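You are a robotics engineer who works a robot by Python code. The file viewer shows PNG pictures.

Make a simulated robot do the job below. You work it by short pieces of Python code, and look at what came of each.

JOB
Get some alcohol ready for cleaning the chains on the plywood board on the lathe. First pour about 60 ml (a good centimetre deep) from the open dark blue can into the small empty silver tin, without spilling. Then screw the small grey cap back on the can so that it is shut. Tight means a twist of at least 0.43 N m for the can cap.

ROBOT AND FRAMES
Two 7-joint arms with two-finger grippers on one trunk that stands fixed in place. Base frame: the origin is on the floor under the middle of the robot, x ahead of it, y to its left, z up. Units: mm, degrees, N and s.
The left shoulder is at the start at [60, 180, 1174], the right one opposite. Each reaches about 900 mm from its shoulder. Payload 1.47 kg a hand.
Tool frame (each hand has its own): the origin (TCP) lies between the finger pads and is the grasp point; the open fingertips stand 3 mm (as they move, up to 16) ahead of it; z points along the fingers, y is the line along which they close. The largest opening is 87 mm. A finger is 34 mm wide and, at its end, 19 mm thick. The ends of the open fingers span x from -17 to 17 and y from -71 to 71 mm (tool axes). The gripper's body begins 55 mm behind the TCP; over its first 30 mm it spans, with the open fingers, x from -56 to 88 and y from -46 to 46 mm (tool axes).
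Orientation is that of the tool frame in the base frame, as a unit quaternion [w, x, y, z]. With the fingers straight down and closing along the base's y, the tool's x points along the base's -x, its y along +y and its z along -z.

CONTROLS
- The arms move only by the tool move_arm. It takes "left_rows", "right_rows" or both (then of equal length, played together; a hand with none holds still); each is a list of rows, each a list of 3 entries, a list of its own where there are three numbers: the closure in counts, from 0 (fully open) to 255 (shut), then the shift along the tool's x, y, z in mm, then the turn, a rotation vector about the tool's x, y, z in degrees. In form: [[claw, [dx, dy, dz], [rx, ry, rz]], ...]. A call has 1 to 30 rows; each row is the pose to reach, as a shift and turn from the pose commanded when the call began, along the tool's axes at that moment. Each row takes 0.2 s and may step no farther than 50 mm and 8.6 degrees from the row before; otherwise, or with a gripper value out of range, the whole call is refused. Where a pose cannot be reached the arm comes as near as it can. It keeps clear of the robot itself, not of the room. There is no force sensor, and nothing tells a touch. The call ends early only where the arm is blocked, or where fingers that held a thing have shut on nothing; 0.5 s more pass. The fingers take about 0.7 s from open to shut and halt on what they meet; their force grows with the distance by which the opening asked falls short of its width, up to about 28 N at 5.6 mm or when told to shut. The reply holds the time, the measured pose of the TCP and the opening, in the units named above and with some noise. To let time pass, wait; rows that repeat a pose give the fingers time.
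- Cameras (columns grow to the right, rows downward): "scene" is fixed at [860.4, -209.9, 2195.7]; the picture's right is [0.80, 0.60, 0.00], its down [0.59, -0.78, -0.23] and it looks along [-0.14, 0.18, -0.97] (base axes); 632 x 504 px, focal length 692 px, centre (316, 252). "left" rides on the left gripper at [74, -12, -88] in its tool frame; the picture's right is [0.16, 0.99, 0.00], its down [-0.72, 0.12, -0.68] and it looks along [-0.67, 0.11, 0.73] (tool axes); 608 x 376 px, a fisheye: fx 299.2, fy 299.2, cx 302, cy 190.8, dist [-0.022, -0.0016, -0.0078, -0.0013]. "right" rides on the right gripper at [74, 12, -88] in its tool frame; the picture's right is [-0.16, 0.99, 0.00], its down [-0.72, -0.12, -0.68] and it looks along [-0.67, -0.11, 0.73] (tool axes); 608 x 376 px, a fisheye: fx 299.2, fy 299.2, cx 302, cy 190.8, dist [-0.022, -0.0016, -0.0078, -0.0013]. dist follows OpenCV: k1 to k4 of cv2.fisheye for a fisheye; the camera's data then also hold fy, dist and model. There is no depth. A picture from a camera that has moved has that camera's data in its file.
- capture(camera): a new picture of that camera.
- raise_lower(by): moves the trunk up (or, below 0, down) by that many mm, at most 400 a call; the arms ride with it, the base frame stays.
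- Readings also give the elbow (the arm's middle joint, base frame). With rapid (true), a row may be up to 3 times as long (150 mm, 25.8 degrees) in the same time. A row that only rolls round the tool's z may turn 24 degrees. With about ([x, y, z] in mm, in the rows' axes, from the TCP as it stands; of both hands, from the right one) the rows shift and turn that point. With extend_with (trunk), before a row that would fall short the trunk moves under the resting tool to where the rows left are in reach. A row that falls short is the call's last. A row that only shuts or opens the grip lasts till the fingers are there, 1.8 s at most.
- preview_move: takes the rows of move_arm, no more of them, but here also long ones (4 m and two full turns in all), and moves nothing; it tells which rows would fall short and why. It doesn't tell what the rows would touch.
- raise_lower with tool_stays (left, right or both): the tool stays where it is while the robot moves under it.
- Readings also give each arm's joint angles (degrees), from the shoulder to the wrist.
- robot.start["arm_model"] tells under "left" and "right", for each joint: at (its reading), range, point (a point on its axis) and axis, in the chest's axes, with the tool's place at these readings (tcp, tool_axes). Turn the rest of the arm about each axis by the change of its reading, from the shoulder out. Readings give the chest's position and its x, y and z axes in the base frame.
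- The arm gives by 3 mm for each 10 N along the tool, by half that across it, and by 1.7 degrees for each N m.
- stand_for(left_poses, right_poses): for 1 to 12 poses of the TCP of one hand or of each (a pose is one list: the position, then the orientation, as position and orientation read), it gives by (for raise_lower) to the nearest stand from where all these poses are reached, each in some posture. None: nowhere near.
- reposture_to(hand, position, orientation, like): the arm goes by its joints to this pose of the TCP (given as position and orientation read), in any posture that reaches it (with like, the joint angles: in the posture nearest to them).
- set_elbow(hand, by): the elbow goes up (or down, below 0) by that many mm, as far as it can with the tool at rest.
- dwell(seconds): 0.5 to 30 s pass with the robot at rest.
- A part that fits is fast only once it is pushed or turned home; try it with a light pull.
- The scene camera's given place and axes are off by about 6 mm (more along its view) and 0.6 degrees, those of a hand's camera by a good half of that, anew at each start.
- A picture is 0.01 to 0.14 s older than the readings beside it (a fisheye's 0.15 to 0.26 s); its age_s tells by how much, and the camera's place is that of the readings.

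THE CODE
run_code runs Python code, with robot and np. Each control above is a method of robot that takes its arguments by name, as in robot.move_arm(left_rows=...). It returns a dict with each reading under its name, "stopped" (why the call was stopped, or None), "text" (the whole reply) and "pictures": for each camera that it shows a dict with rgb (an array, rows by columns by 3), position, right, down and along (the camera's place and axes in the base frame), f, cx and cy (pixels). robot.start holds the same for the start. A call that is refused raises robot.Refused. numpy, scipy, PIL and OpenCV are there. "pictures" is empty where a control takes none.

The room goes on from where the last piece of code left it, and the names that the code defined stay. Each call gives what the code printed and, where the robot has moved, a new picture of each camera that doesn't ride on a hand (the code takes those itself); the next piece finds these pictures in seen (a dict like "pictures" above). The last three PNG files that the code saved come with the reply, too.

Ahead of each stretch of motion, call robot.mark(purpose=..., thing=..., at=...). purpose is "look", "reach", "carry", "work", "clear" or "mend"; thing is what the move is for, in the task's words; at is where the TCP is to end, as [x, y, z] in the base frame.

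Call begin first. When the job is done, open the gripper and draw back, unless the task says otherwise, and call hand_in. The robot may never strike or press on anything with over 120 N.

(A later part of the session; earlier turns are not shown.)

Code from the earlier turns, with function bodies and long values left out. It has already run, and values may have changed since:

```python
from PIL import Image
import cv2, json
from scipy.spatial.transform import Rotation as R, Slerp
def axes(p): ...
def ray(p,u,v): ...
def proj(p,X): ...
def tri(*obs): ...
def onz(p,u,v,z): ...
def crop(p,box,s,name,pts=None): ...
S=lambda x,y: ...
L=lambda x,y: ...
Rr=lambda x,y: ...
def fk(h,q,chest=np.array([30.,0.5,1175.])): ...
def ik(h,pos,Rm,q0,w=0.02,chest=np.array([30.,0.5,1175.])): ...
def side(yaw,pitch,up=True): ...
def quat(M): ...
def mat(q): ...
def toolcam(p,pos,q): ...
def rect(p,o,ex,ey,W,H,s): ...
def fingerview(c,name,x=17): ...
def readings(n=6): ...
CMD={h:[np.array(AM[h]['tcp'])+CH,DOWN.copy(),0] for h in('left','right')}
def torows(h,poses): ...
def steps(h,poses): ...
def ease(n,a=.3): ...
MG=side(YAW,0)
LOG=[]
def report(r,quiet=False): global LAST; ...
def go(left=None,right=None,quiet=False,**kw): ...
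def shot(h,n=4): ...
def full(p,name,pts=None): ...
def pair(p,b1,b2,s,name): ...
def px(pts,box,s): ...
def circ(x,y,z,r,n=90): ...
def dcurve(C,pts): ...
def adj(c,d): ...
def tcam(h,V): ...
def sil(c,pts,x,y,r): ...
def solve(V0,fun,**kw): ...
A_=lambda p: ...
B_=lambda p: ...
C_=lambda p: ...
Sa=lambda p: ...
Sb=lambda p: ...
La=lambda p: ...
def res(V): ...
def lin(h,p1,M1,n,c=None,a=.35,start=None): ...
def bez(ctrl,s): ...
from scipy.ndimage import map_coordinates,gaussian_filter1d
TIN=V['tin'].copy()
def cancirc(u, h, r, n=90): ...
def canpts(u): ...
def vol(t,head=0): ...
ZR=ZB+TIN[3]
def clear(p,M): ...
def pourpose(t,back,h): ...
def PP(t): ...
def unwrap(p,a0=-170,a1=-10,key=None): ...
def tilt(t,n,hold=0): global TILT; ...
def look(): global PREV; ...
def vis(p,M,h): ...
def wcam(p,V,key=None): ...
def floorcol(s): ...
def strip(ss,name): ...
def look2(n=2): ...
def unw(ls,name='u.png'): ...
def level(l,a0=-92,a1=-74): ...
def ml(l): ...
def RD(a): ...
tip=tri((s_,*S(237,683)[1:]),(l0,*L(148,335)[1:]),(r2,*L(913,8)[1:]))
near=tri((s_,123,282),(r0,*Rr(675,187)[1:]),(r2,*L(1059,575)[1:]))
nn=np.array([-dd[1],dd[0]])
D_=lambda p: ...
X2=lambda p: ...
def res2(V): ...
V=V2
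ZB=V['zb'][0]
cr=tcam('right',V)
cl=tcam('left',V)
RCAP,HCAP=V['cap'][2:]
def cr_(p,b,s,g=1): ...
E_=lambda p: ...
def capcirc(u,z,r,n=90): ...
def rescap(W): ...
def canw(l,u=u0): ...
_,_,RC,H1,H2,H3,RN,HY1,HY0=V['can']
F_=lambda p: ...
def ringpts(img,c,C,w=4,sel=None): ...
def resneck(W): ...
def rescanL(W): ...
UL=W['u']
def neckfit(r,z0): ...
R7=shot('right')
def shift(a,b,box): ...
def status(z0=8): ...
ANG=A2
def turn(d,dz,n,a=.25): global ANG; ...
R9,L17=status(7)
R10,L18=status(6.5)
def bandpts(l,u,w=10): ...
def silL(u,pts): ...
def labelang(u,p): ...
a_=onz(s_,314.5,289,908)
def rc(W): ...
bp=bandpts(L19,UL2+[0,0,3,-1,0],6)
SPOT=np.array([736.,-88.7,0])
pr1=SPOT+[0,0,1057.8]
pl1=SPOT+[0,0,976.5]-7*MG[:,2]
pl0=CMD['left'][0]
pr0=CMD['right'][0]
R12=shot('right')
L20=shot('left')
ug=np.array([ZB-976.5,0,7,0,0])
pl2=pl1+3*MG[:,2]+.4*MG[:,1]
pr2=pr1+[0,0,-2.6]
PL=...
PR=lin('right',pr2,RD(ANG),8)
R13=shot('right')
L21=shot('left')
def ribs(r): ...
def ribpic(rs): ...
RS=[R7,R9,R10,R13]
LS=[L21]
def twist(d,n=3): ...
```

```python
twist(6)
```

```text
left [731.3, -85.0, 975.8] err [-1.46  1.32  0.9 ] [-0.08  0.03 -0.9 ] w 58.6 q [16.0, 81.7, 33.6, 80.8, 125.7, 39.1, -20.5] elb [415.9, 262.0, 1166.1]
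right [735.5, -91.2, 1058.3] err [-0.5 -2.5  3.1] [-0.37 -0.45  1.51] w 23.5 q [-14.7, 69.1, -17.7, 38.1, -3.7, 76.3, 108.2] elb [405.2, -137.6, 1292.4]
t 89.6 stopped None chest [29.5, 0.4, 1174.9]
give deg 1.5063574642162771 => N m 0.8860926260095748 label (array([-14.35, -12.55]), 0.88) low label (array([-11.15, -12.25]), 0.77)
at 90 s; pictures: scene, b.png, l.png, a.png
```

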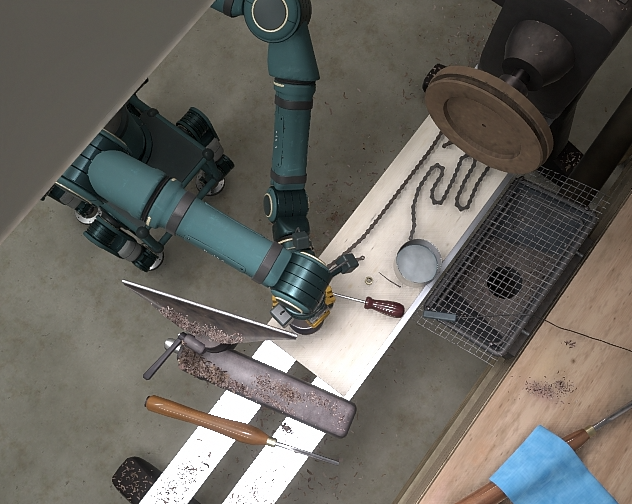

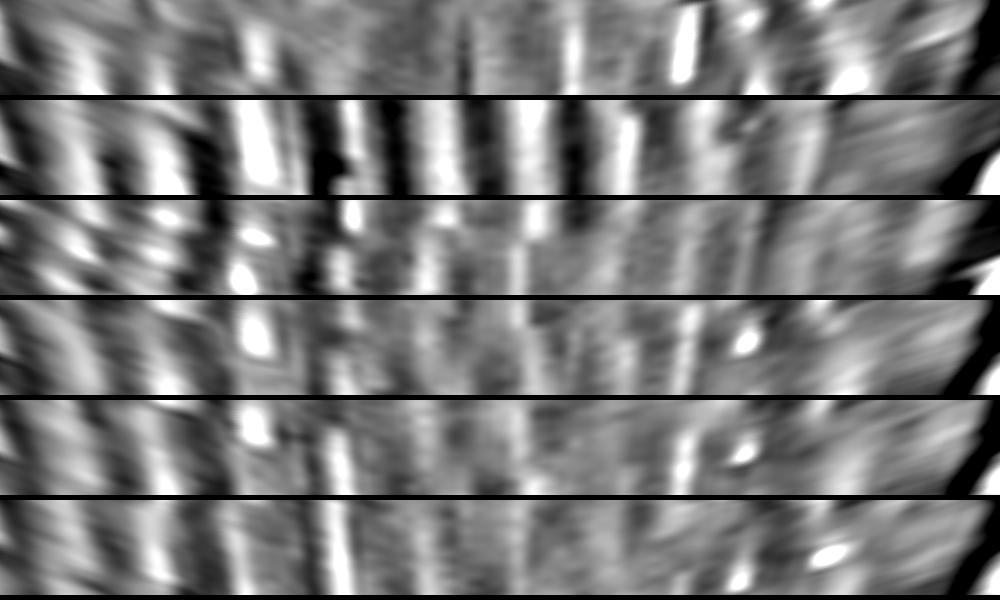

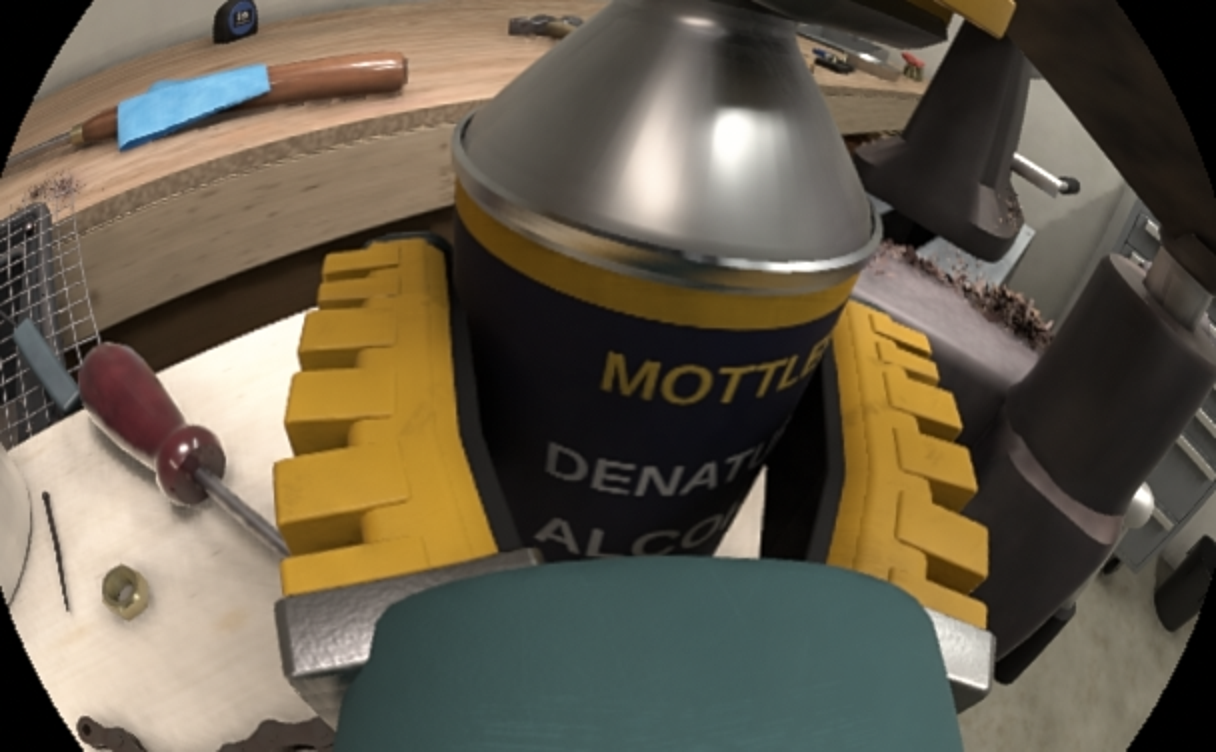

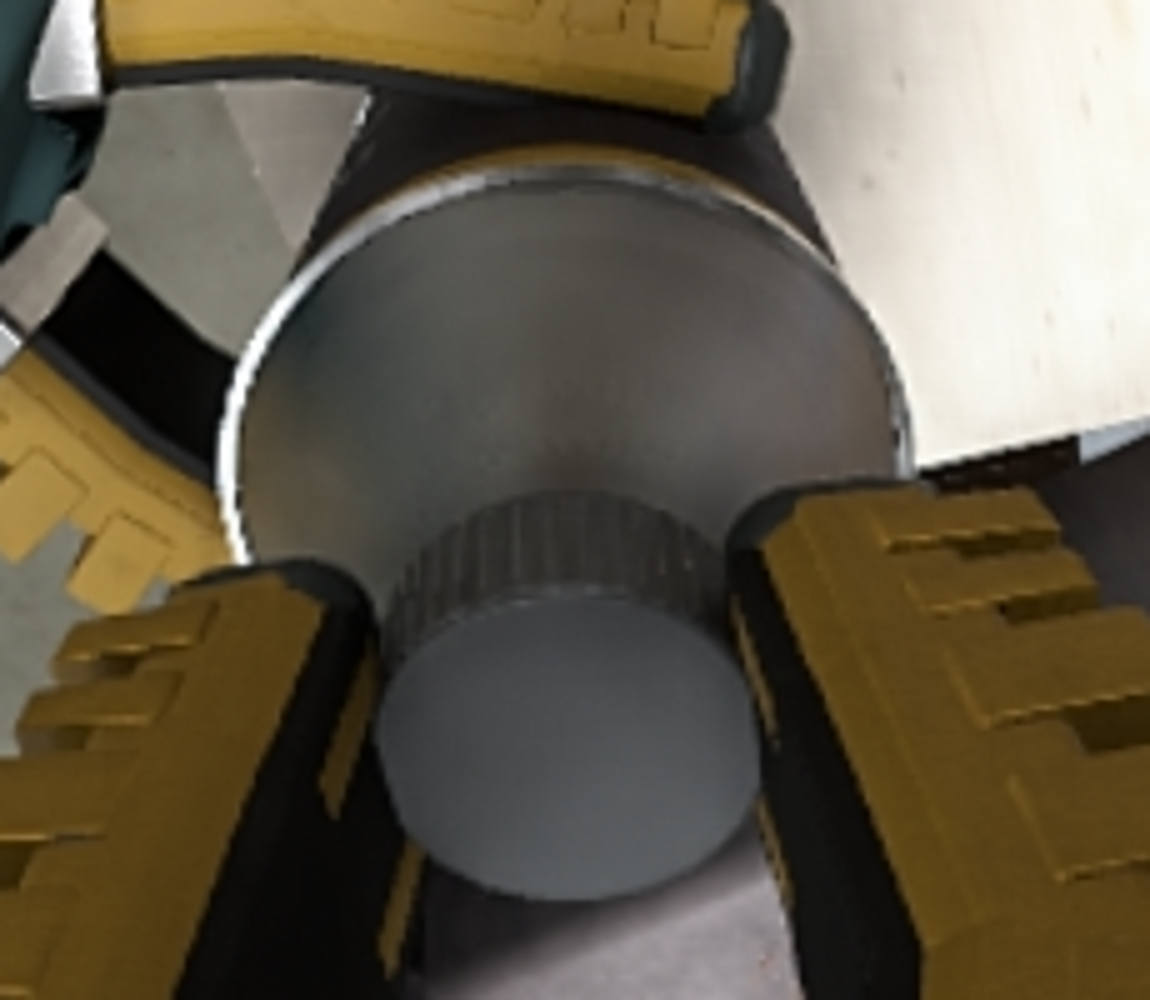

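```python
p0=CMD['right'][0];pe=np.array([575.,-185,1185]);Mr=RD(ANG)
pa=p0+[0,0,3]
PR=[(p0+[0,0,2],Mr,200),(pa,Mr,150),(pa,Mr,135),(pa,Mr,135)]+[(bez([pa,pa+[-2,6,55],pa+[-25,15,105],pe],s),Mr,135) for s in ease(14)]
print(np.array([np.r_[p,(p-tip[0])[:2]@nn] for p,M,c in PR])[4:])
pv=robot.preview_move(right_rows=torows('right',PR));print(pv['text'])
if pv['text'].startswith('every'):
    robot.mark(purpose='clear',thing='small grey cap',at=pe.tolist())
    go(right=PR)
    R15=shot('right');L23=shot('left');S17=shot('scene');full(R15,'r.png');full(L23,'l.png');crop(S17,(270,250,430,370),7,'c.png')
```

```text
[[ 735.92  -88.48 1060.2    58.3 ]
 [ 735.55  -87.82 1066.17   59.05]
 [ 734.47  -86.79 1076.01   60.38]
 [ 731.79  -85.77 1089.5    62.26]
 [ 726.31  -85.78 1105.14   64.11]
 [ 717.83  -87.89 1120.04   65.01]
 [ 705.75  -92.86 1134.05   64.44]
 [ 689.5  -101.5  1147.03   61.85]
 [ 668.48 -114.57 1158.82   56.7 ]
 [ 642.12 -132.87 1169.28   48.46]
 [ 615.64 -152.68 1176.88   38.84]
 [ 594.02 -169.63 1181.63   30.25]
 [ 579.9  -181.   1184.19   24.36]
 [ 575.   -185.   1185.     22.26]]
every row is in reach
left [731.7, -87.3, 976.1] err [-1.06 -0.98  1.2 ] [-0.26  0.01  0.01] w 58.0 q [15.5, 81.8, 33.6, 80.5, 127.7, 39.5, -21.9] elb [416.5, 258.5, 1170.2]
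right [575.2, -185.0, 1183.7] err [ 0.2  0.  -1.3] [0.   0.   0.13] w 42.7 q [-22.1, 28.7, -21.2, 88.6, -10.9, 65.9, 108.8] elb [259.3, -223.6, 1479.3]
t 93.8 stopped None chest [29.7, -1.4, 1174.6]
at 94 s; pictures: scene, r.png, l.png, c.png
```

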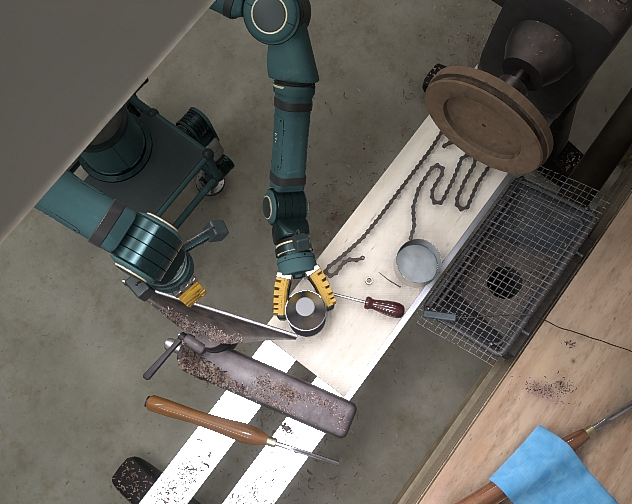

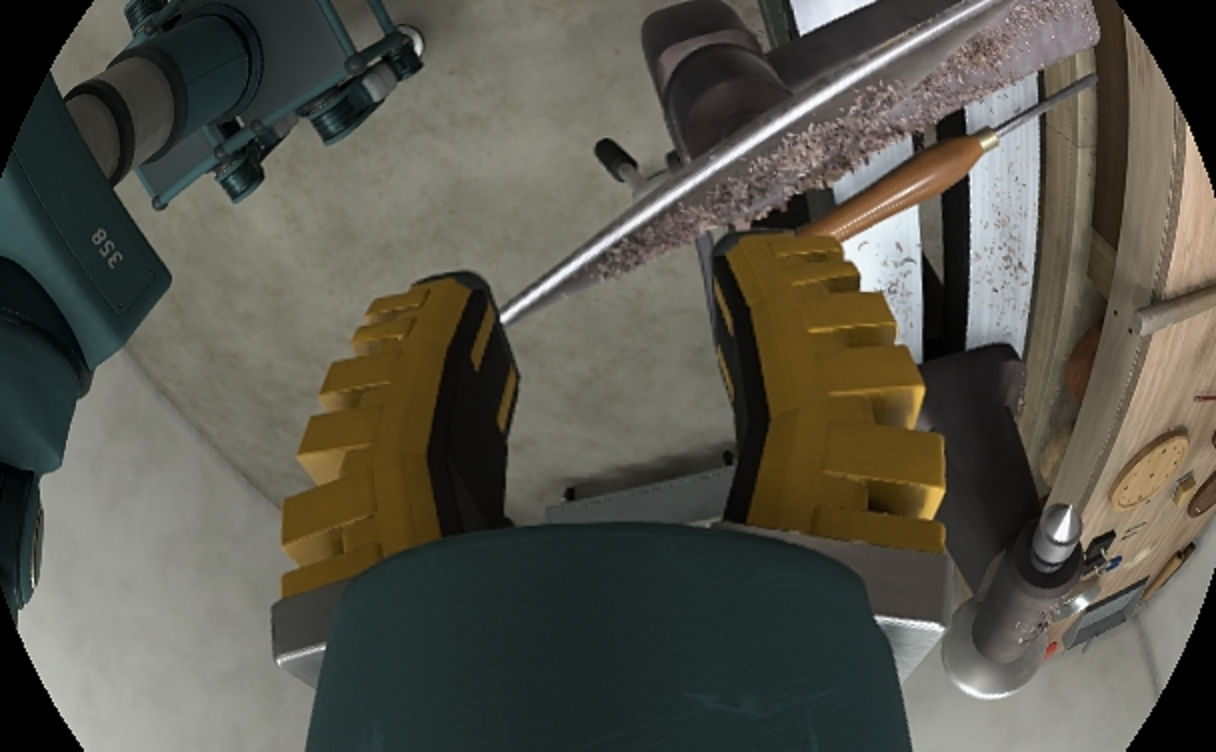

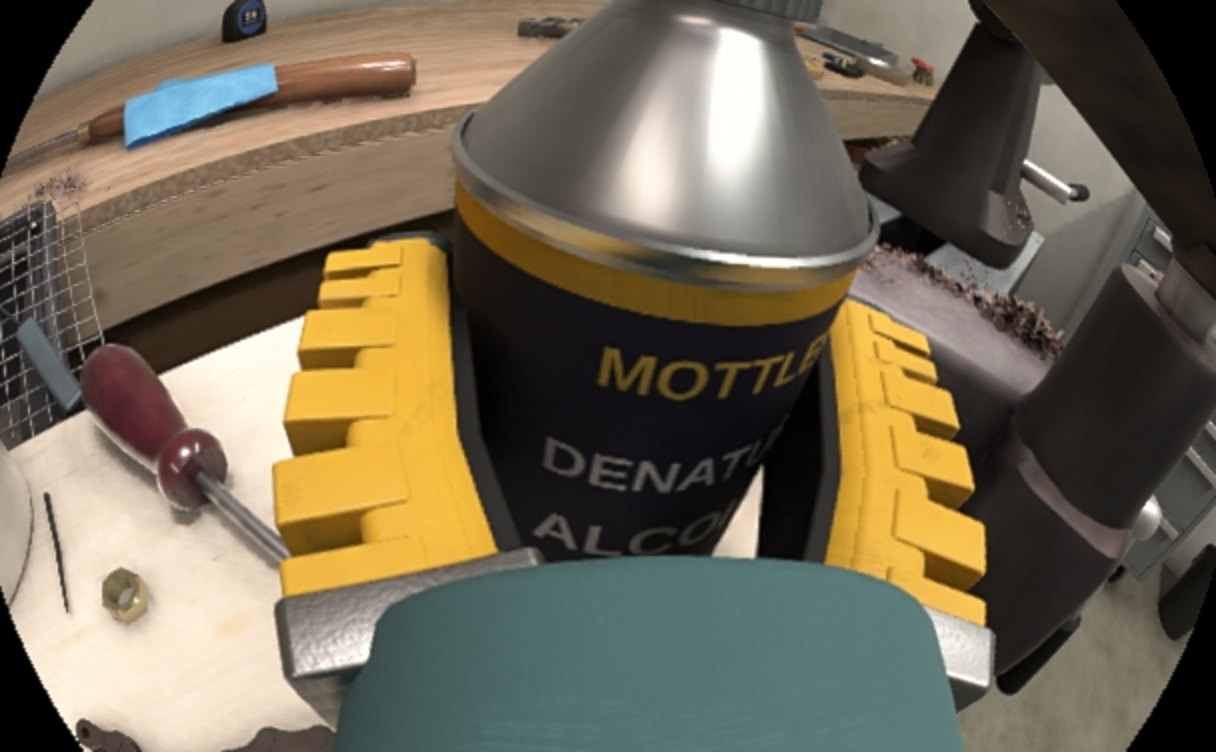

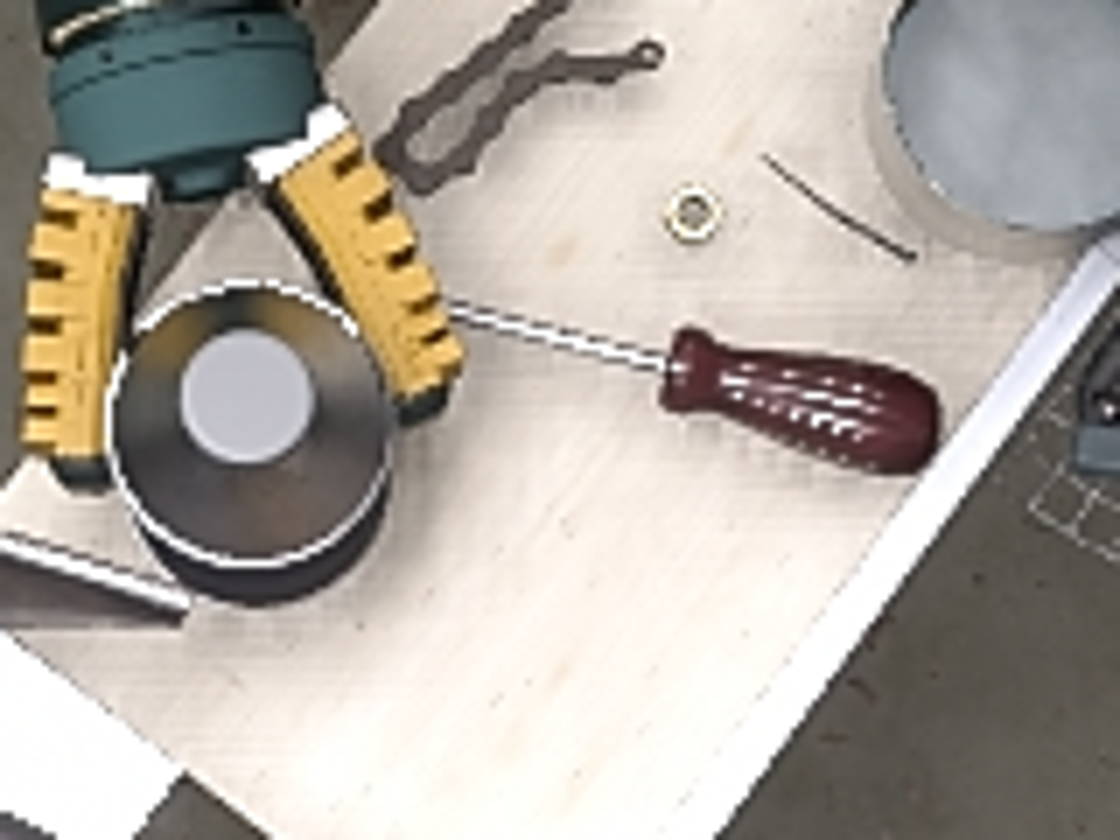

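```python
M2=side(-27,0);pl0=CMD['left'][0];pl1=np.array([826,-106.5,975.6])-9*M2[:,2]
PL=[(bez([pl0,pl0+[5,0,17],pl1+[-5,0,15],pl1],s),side(-42+15*s,0),255) for s in ease(12,.4)]
PL+=[(pl1,M2,c) for c in(110,60,25,25)]
pv=robot.preview_move(left_rows=torows('left',PL));print(pv['text'])
if pv['text'].startswith('every'):
    robot.mark(purpose='carry',thing='shut dark blue can',at=pl1.tolist())
    go(left=PL)
    L24=shot('left');S18=shot('scene');full(L24,'l.png');crop(S18,(270,250,430,390),7,'c.png')
```

```text
every row is in reach
left [817.0, -101.7, 975.1] err [-0.98  0.71 -0.5 ] [ 0.02  0.08 -0.15] w 79.4 q [5.0, 90.0, 33.1, 57.9, 146.3, 37.3, -30.1] elb [423.7, 179.8, 1138.6]
right [575.2, -185.4, 1184.2] err [ 0.2 -0.4 -0.8] [0.   0.   0.13] w 42.7 q [-22.1, 28.7, -21.2, 88.5, -10.9, 66.0, 108.7] elb [256.6, -224.9, 1479.1]
t 97.6 stopped None chest [29.7, -1.5, 1174.6]
at 98 s; pictures: scene, l.png, c.png
```

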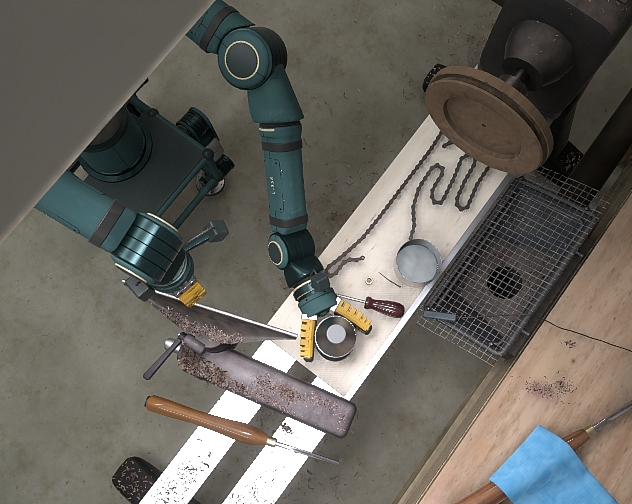

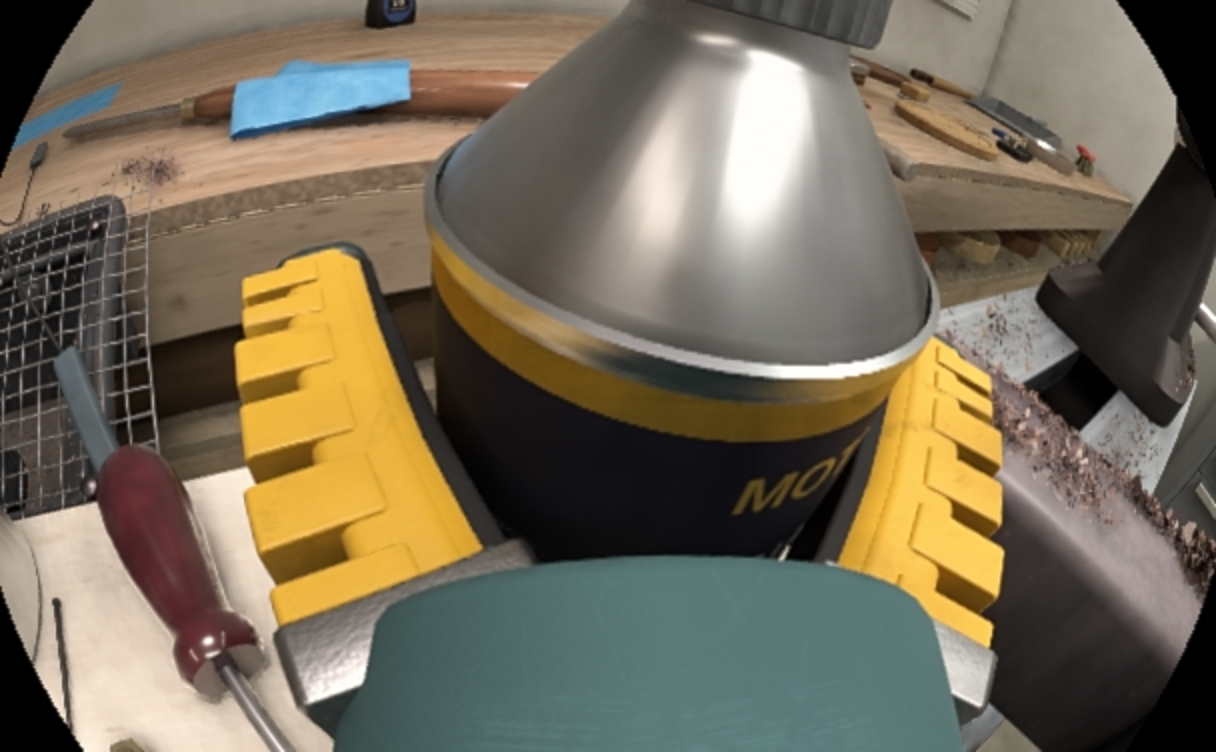

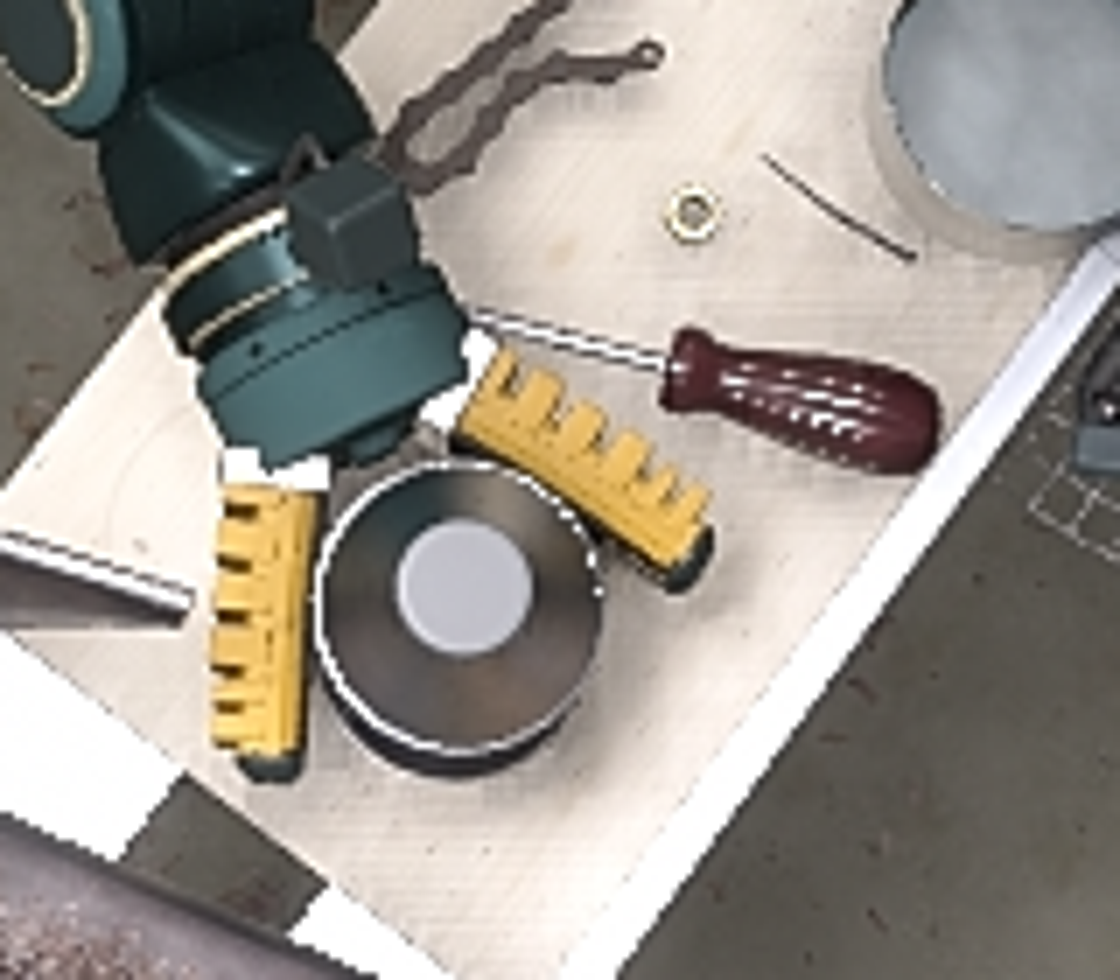

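```python
def fitcan(l,ug,rim,w=8):
    global bp
    def rc(W):
        u=W['u'];return dict(y=dcurve(proj(cl,cancirc(u,HY1,RC)),bp)/.5,rim=dcurve(proj(cl,cancirc(u,H1,RC+.9)),X2(rim))/.5,p=u[3:]/3)
    W=dict(u=ug)
    for i in range(2): bp=bandpts(l,np.array(W['u']),w);W,sd=solve(W,rc)
    u=W['u'];pos,M=l['meas']['left'];print(u,sd['u'],'top',pos+M@cancirc(u,H3,0)[0],'bottom',pos+M@cancirc(u,0,0)[0]);return u
u23=fitcan(L23,UL+[-1,0,1,0,0],[(451,146),(880,232)])
u24=fitcan(L24,np.array([-75.5,0,-9,0,0]),[(424,203),(940,300)],12)
print(labelang(u23,X2([(597,385)])[0]),labelang(u24,X2([(731,515)])[0]))
for l,u,nm in((L23,u23,'a.png'),(L24,u24,'b.png')):
    crop({**cl,'rgb':l['rgb']},(280,0,460,70),7,nm,np.vstack([cancirc(u,H2,RN),cancirc(u,H3-12,RCAP)]))
L25=shot('left');full({**cl,'rgb':L25['rgb']},'l.png',canpts(u24))
```

```text
{'y': 0.27, 'rim': 0.11, 'p': 0.08}
{'y': 0.27, 'rim': 0.12, 'p': 0.09}
[-74.59   0.03   9.93   0.36   0.13] [0.41 0.29 0.24 0.5  0.26] top [ 738.59  -93.42 1053.78] bottom [739.5  -94.48 901.54]
{'y': 0.21, 'rim': 0.27, 'p': 0.1}
{'y': 0.22, 'rim': 0.29, 'p': 0.1}
[-74.21   1.44  -9.88   0.31  -0.29] [0.34 0.28 0.27 0.49 0.28] top [ 807.46  -97.95 1053.15] bottom [807.64 -98.97 900.91]
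(np.float64(-14.485484280352036), np.float64(90.08556860382468)) (np.float64(9.90745754971222), np.float64(90.2354033729279))
at 98 s; pictures: a.png, b.png, l.png
```

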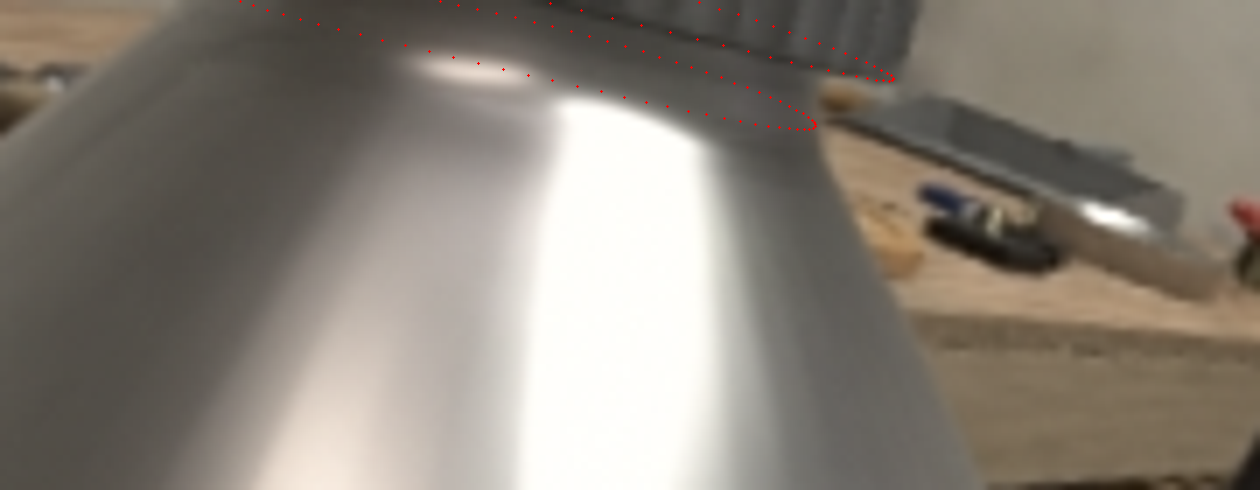

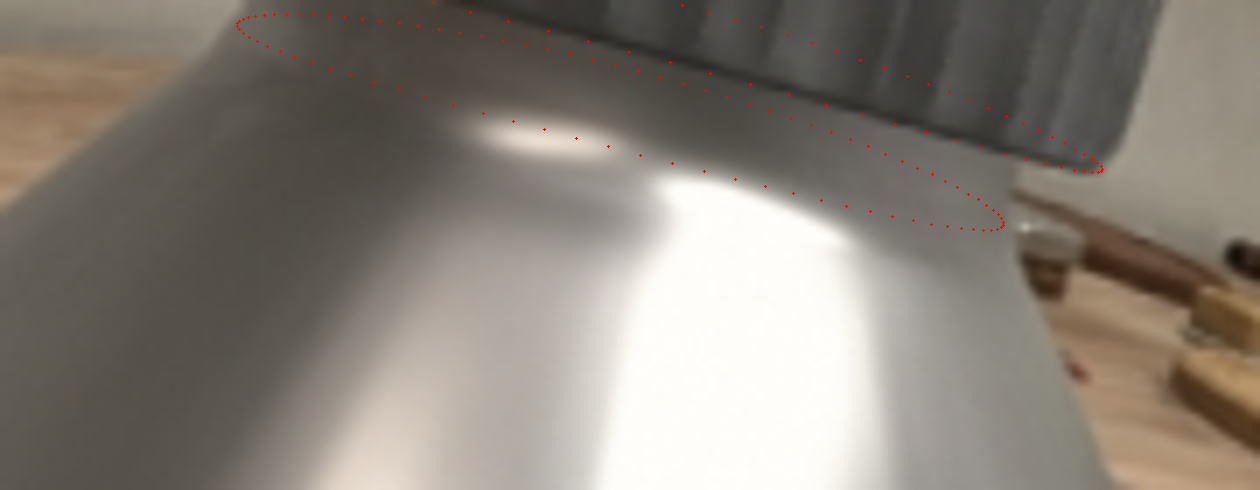

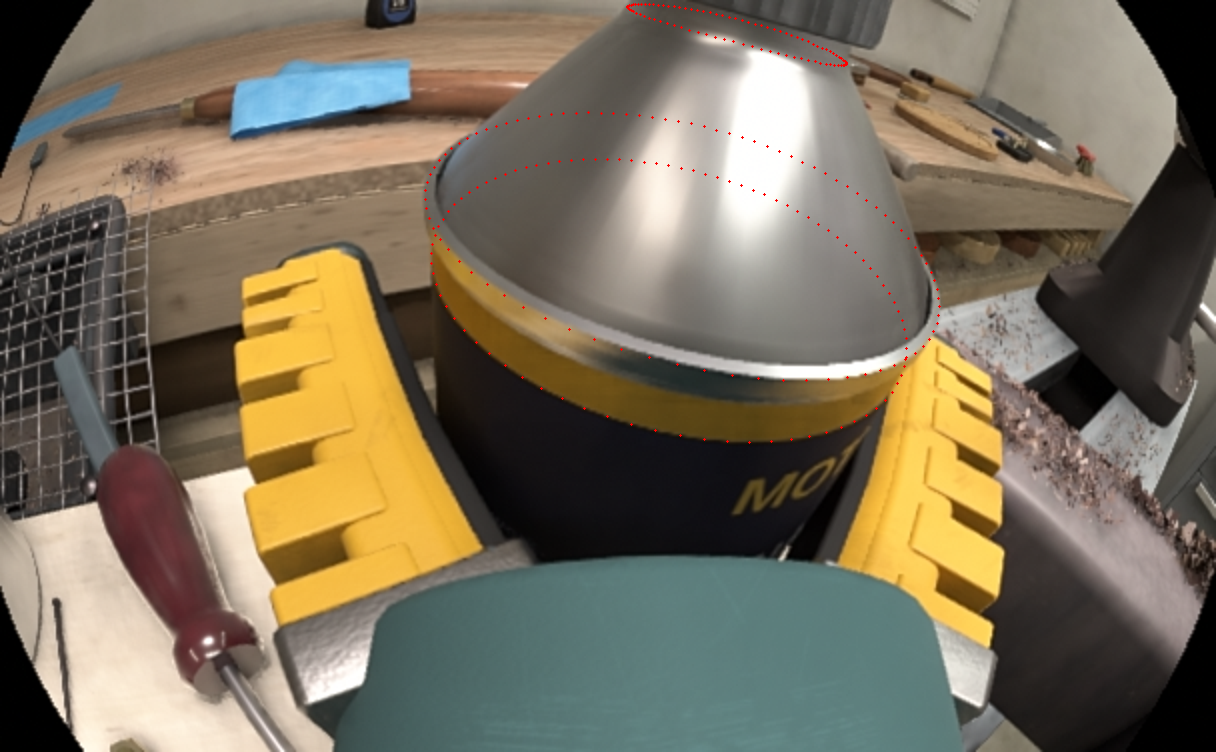

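```python
def canunw(l,u,r,h0,h1,a0,step=.1,dh=.05):
    an,h=np.meshgrid(np.radians(a0+np.arange(-20,75,step)),np.arange(h1,h0,-dh));Q=R.from_rotvec(np.radians([0,u[3],u[4]])).as_matrix()
    X=np.c_[h.ravel()+u[0],r*np.sin(an.ravel()),-r*np.cos(an.ravel())]@Q.T+[0,u[1],u[2]]
    m=proj(cl,X).reshape(*an.shape,2).astype(np.float32);return cv2.remap(l['rgb'],m[...,0],m[...,1],cv2.INTER_CUBIC)
o=[np.clip((canunw(l,u,RCAP,H3-13,H3-6,a).astype(float)-50)*3,0,255).astype(np.uint8) for l,u,a in((L23,u23,-14.5),(L24,u24,9.9))]+[canunw(l,u,RC,88,100,a,dh=.1) for l,u,a in((L23,u23,-14.5),(L24,u24,9.9))]
Image.fromarray(np.vstack(o)).save('a.png')
fingerview({**cl,'rgb':L25['rgb']},'b.png')
```

```text
at 98 s; pictures: a.png, b.png
```

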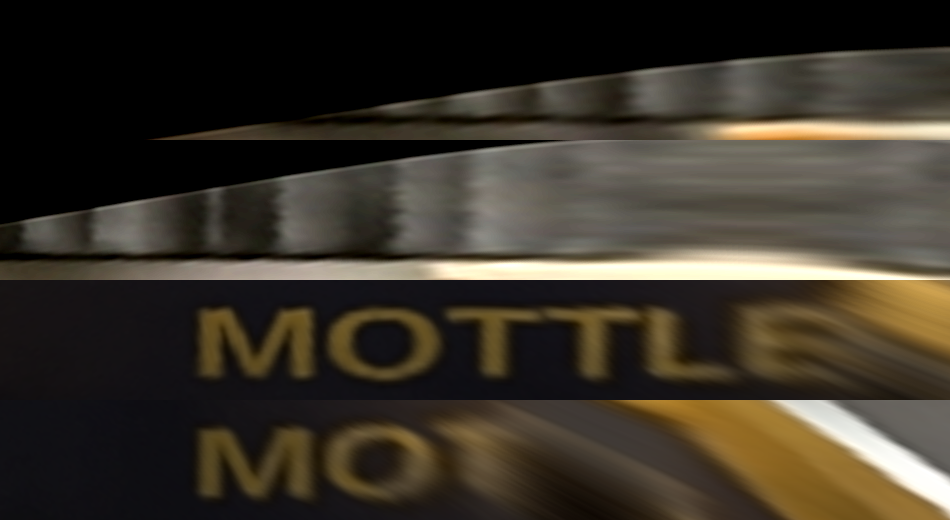

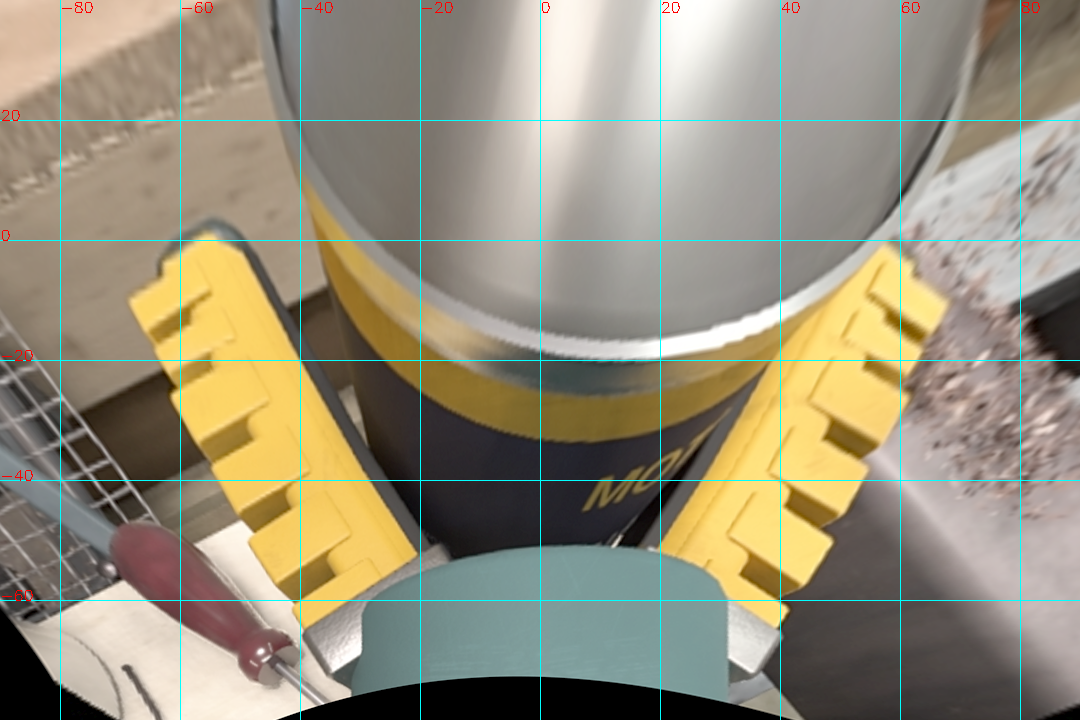

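```python
s_=wcam(S18,V);G_=lambda x,y:px([(x,y)],(270,250),7)[0]
l23=wcam(L23,V);l24=wcam(L24,V)
print(tri((s_,*G_(885,420)),(l23,*X2([(115,385)])[0]),(l24,*X2([(137,490)])[0])))
HN=onz(s_,*G_(880,419),ZB+14);print('now',HN,'width',np.linalg.norm(onz(s_,*G_(893,365),ZB+14)-onz(s_,*G_(868,470),ZB+14)))
HO=onz(s_,*px([(1055,300)],(310,280),12)[0],ZB+14);print('before',HO)
col=onz(s_,*G_(688,370),ZB+11);sdd=(HN-a_)*[1,1,0];sdd/=np.linalg.norm(sdd);sdn=np.array([-sdd[1],sdd[0],0]);print(sdd,'side shift',(HO-HN)@sdn)
M3=side(-10,35)@R.from_euler('z',-90,degrees=True).as_matrix()
EDGE=np.array([5.,-36.5,8.5]);top=HN+[0,0,14]
pm=top-M3@EDGE-2*sdd;print(pm,M3)
def hand(c):
    k=c/200;o=[]
    prof=np.array([(57,2),(73,-16),(60,-35),(44,-59),(50,-8),(33,-30)])*(1-k)+np.array([(20,14),(37,7),(43,-20),(42,-55),(13,3),(18,-30)])*k
    for y,z in prof:
        for x in(-17,17):o+=[(x,y,z),(x,-y,z)]
    for z in(-55,-80,-110,-150,-192,-225): o+=[tuple(p) for p in circ(0,0,z,36 if z>-140 else 45,16)]
    o+=[(x,y,z) for x in(-58,) for y in(-15,15) for z in(-65,-110)]+[(x,y,z) for x in(55,95) for y in(-32,4) for z in(-70,-118)]
    return np.array(o,float)
CANP=np.array([807.6,-99])
def clr(p,M,c):
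    X=p+hand(c)@M.T
    def cyl(x,y,r,z): return np.hypot(np.maximum(np.hypot(X[:,0]-x,X[:,1]-y)-r,0),np.maximum(X[:,2]-z,0)).min()
    def seg(a,b,r): d=b-a;t=np.clip((X-a)@d/(d@d),0,1);return (np.linalg.norm(X-a-t[:,None]*d,axis=1)-r).min()
    return [min(cyl(*CANP,36,1020),cyl(*CANP,20,1056)),cyl(*TIN[:3],ZR),min(seg(a_,col,3),seg(col,HN+8*sdd,14)),seg(tip[0]-[0,0,10],near[0]-[0,0,10],14),X[:,2].min()-ZB]
p0=CMD['left'][0];ph=pm+[0,0,9];rv=R.from_matrix(M2.T@M3).as_rotvec();PL=[]
for s in ease(26,.2):
    k=np.clip((s-.17)/.75,0,1);k=k*k*(3-2*k)*.5+.5*k
    PL.append((bez([p0,p0-135*M2[:,2]+[0,0,5],np.array([735,15,1010.]),ph+[-30,12,35],ph],s),M2@R.from_rotvec(rv*k).as_matrix(),25+175*np.clip((s-.2)/.4,0,1)))
print(np.array([np.r_[p,c,clr(p,M,c)] for p,M,c in PL]),steps('left',PL))
print(robot.preview_move(left_rows=torows('left',PL+[(pm-[0,0,2],M3,200),(pm+18*sdn,M3,200)]))['text'])
```

```text
(array([865.83,  18.76, 916.65]), [0.4, 1.2, 1.2])
now [864.4   19.05 913.49] width 29.063236961814518
before [862.32  28.95 913.49]
[0.93 0.38 0.  ] side shift 9.959298314517046
[875.44  10.94 962.26] [[ 0.17  0.56  0.81]
 [ 0.98 -0.1  -0.14]
 [ 0.    0.82 -0.57]]
[[ 815.78 -101.28  975.7    25.      0.56  107.12    6.58   55.33   18.21]
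 [ 809.41  -97.89  976.02   25.      5.16  104.43    8.4    59.87   18.53]
 [ 799.58  -92.28  976.67   25.     10.2   100.54   16.17   67.97   19.18]
 [ 787.44  -84.52  977.79   25.     16.     96.13   10.94   72.51   20.3 ]
 [ 774.48  -74.76  979.52   25.     22.89   91.71   11.65   72.77   22.03]
 [ 763.05  -63.84  981.82   25.     30.51   87.58   22.85   74.89   24.34]
 [ 755.16  -53.4   984.33   30.09   34.77   85.33   33.56   75.4    26.72]
 [ 750.57  -43.53  986.91   51.12   35.14   85.78   42.62   76.08   29.54]
 [ 749.    -34.28  989.45   72.15   34.92   85.92   49.52   77.84   33.05]
 [ 750.17  -25.71  991.84   93.17   35.1    85.53   54.29   80.79   37.41]
 [ 753.8   -17.89  993.98  114.2    34.11   80.51   55.45   85.3    42.75]
 [ 759.59  -10.86  995.77  135.22   33.28   74.88   55.85   93.16   49.11]
 [ 767.25   -4.64  997.14  156.25   30.94   68.81   54.24  100.51   56.38]
 [ 776.45    0.74  998.01  177.28   29.48   62.54   51.46  103.78   57.7 ]
 [ 786.88    5.26  998.3   198.3    31.94   56.42   46.05  107.51   58.79]
 [ 798.2     8.93  997.94  200.     36.26   49.35   41.27  112.59   58.16]
 [ 810.08   11.73  996.9   200.     43.01   43.25   36.79  112.     57.34]
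 [ 822.17   13.68  995.11  200.     45.86   38.6    33.18  106.34   56.35]
 [ 834.11   14.81  992.54  200.     37.55   35.77   30.12  104.09   54.98]
 [ 845.53   15.15  989.16  200.     32.63   35.03   27.23  101.28   53.01]
 [ 856.07   14.73  984.93  200.     30.39   36.43   24.52  100.26   50.19]
 [ 864.18   13.79  980.59  200.     29.29   37.72   22.08  100.78   46.78]
 [ 869.66   12.72  976.76  200.     27.61   36.93   18.88  101.29   42.95]
 [ 873.06   11.79  973.79  200.     26.69   37.07   15.15  101.71   39.97]
 [ 874.88   11.16  971.91  200.     26.26   37.1    12.85  101.97   38.09]
 [ 875.44   10.94  971.26  200.     26.14   36.46   12.07  102.06   37.45]] (np.float64(16.315845863141785), np.float64(8.074477247780742))
left hand would fall short: row 12, 13, 14, 15, 16, 17, 18, 19, 20, 21, 22, 23, 24, 25, 26, 27, 28 (row 12: joint 5 at its end (1 is at the shoulder); short by 11.0 mm and 9.0 degrees; another posture of the arm reaches the last pose; with extend_with the robot looks for a place from which the rows are in reach)
at 98 s; pictures: scene
```

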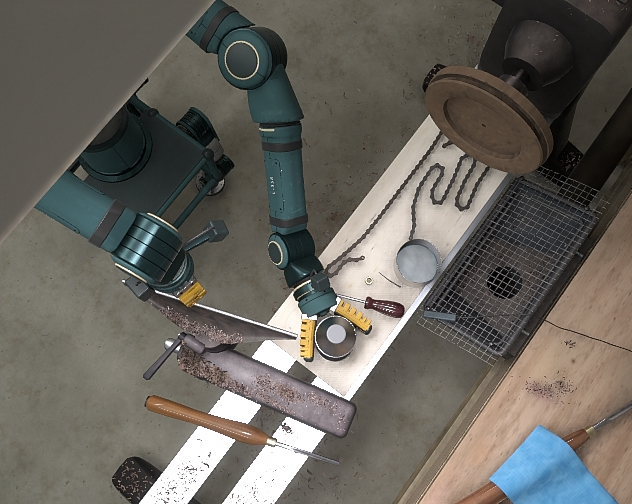

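```python
def plan(yaw,pit,n=22):
    M3=side(yaw,pit)@R.from_euler('z',-90,degrees=True).as_matrix()
    pm=top-M3@np.array([6.,-68,-10])-3*sdd;ph=pm+[0,0,9];PL=[]
    for s in ease(n,.2):
        k=np.clip((s-.2)/.78,0,1);k=k*k*(3-2*k)*.3+.7*k
        PL.append((bez([p0,p0-125*M2[:,2]+[0,0,12],np.array([735,25,1025.]),ph+[-35,12,15],ph],s),side(-27+(yaw+27)*s**3-9*np.sin(np.pi*s),pit*s**3)@R.from_euler('z',-90*k,degrees=True).as_matrix(),25))
    return M3,pm,PL
for yaw,pit in((-22,0),(-27,0),(-30,4),(-35,4),(-35,0)):
    M3,pm,PL=plan(yaw,pit)
    print(yaw,pit,pm,np.min([clr(*x) for x in PL[2:]+[(pm+18*sdn+[0,0,9],M3,25)]],0),steps('left',PL),robot.preview_move(left_rows=torows('left',PL+[(pm-[0,0,2],M3,25),(pm+18*sdn,M3,25)]))['text'])
```

```text
-22 0 [868.65   8.61 995.49] [12.29 19.1  10.18 69.67 21.36] (np.float64(19.394410190073852), np.float64(7.551917731307595)) every row is in reach
-27 0 [867.81   8.03 995.49] [12.29 17.51 10.53 69.67 21.36] (np.float64(19.396456969664605), np.float64(7.529988902958124)) every row is in reach
-30 4 [871.37   5.36 994.63] [12.29 16.91 10.69 69.67 21.36] (np.float64(19.350026662092507), np.float64(7.529302421181072)) every row is in reach
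-35 4 [870.24   4.56 994.63] [12.29 15.63 10.43 69.67 21.36] (np.float64(19.352633043926698), np.float64(7.521251743133004)) every row is in reach
-35 0 [866.37   7.26 995.49] [12.29 14.14 10.21 69.67 21.36] (np.float64(19.401537714843812), np.float64(7.518256018847992)) every row is in reach
at 98 s; pictures: scene
```

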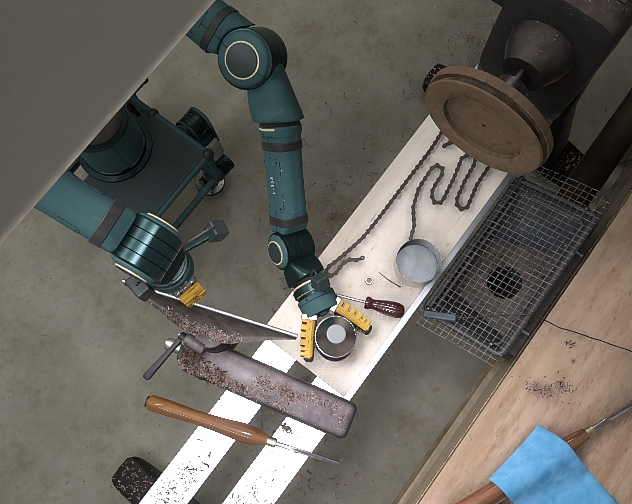

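```python
M3,pm,PL=plan(-22,0)
robot.mark(purpose='mend',thing='screwdriver that rolled when the cap was picked up',at=pm.tolist())
go(left=PL)
L26=shot('left');S19=shot('scene')
t=np.linspace(0,2*np.pi,40);ring=HN+14.3*(np.cos(t)[:,None]*sdn+np.sin(t)[:,None]*np.array([0,0,1]))
full(wcam(L26,V),'l.png',np.vstack([ring,V['X'][[0,2,3]]]));crop(S19,(300,230,460,390),7,'c.png')
```

```text
left [868.0, 9.0, 1004.8] err [-0.65  0.39  0.31] [-0.11  0.02 -0.15] w 79.4 q [21.6, 98.7, 68.4, 53.1, 133.2, 18.4, 37.2] elb [405.8, 250.6, 1078.0]
right [575.5, -185.4, 1184.0] err [ 0.5 -0.4 -1. ] [0.   0.   0.13] w 42.7 q [-22.1, 28.7, -21.2, 88.5, -10.9, 66.0, 108.7] elb [255.0, -224.5, 1481.8]
t 102.2 stopped None chest [30.0, -1.6, 1174.5]
at 102 s; pictures: scene, l.png, c.png
```

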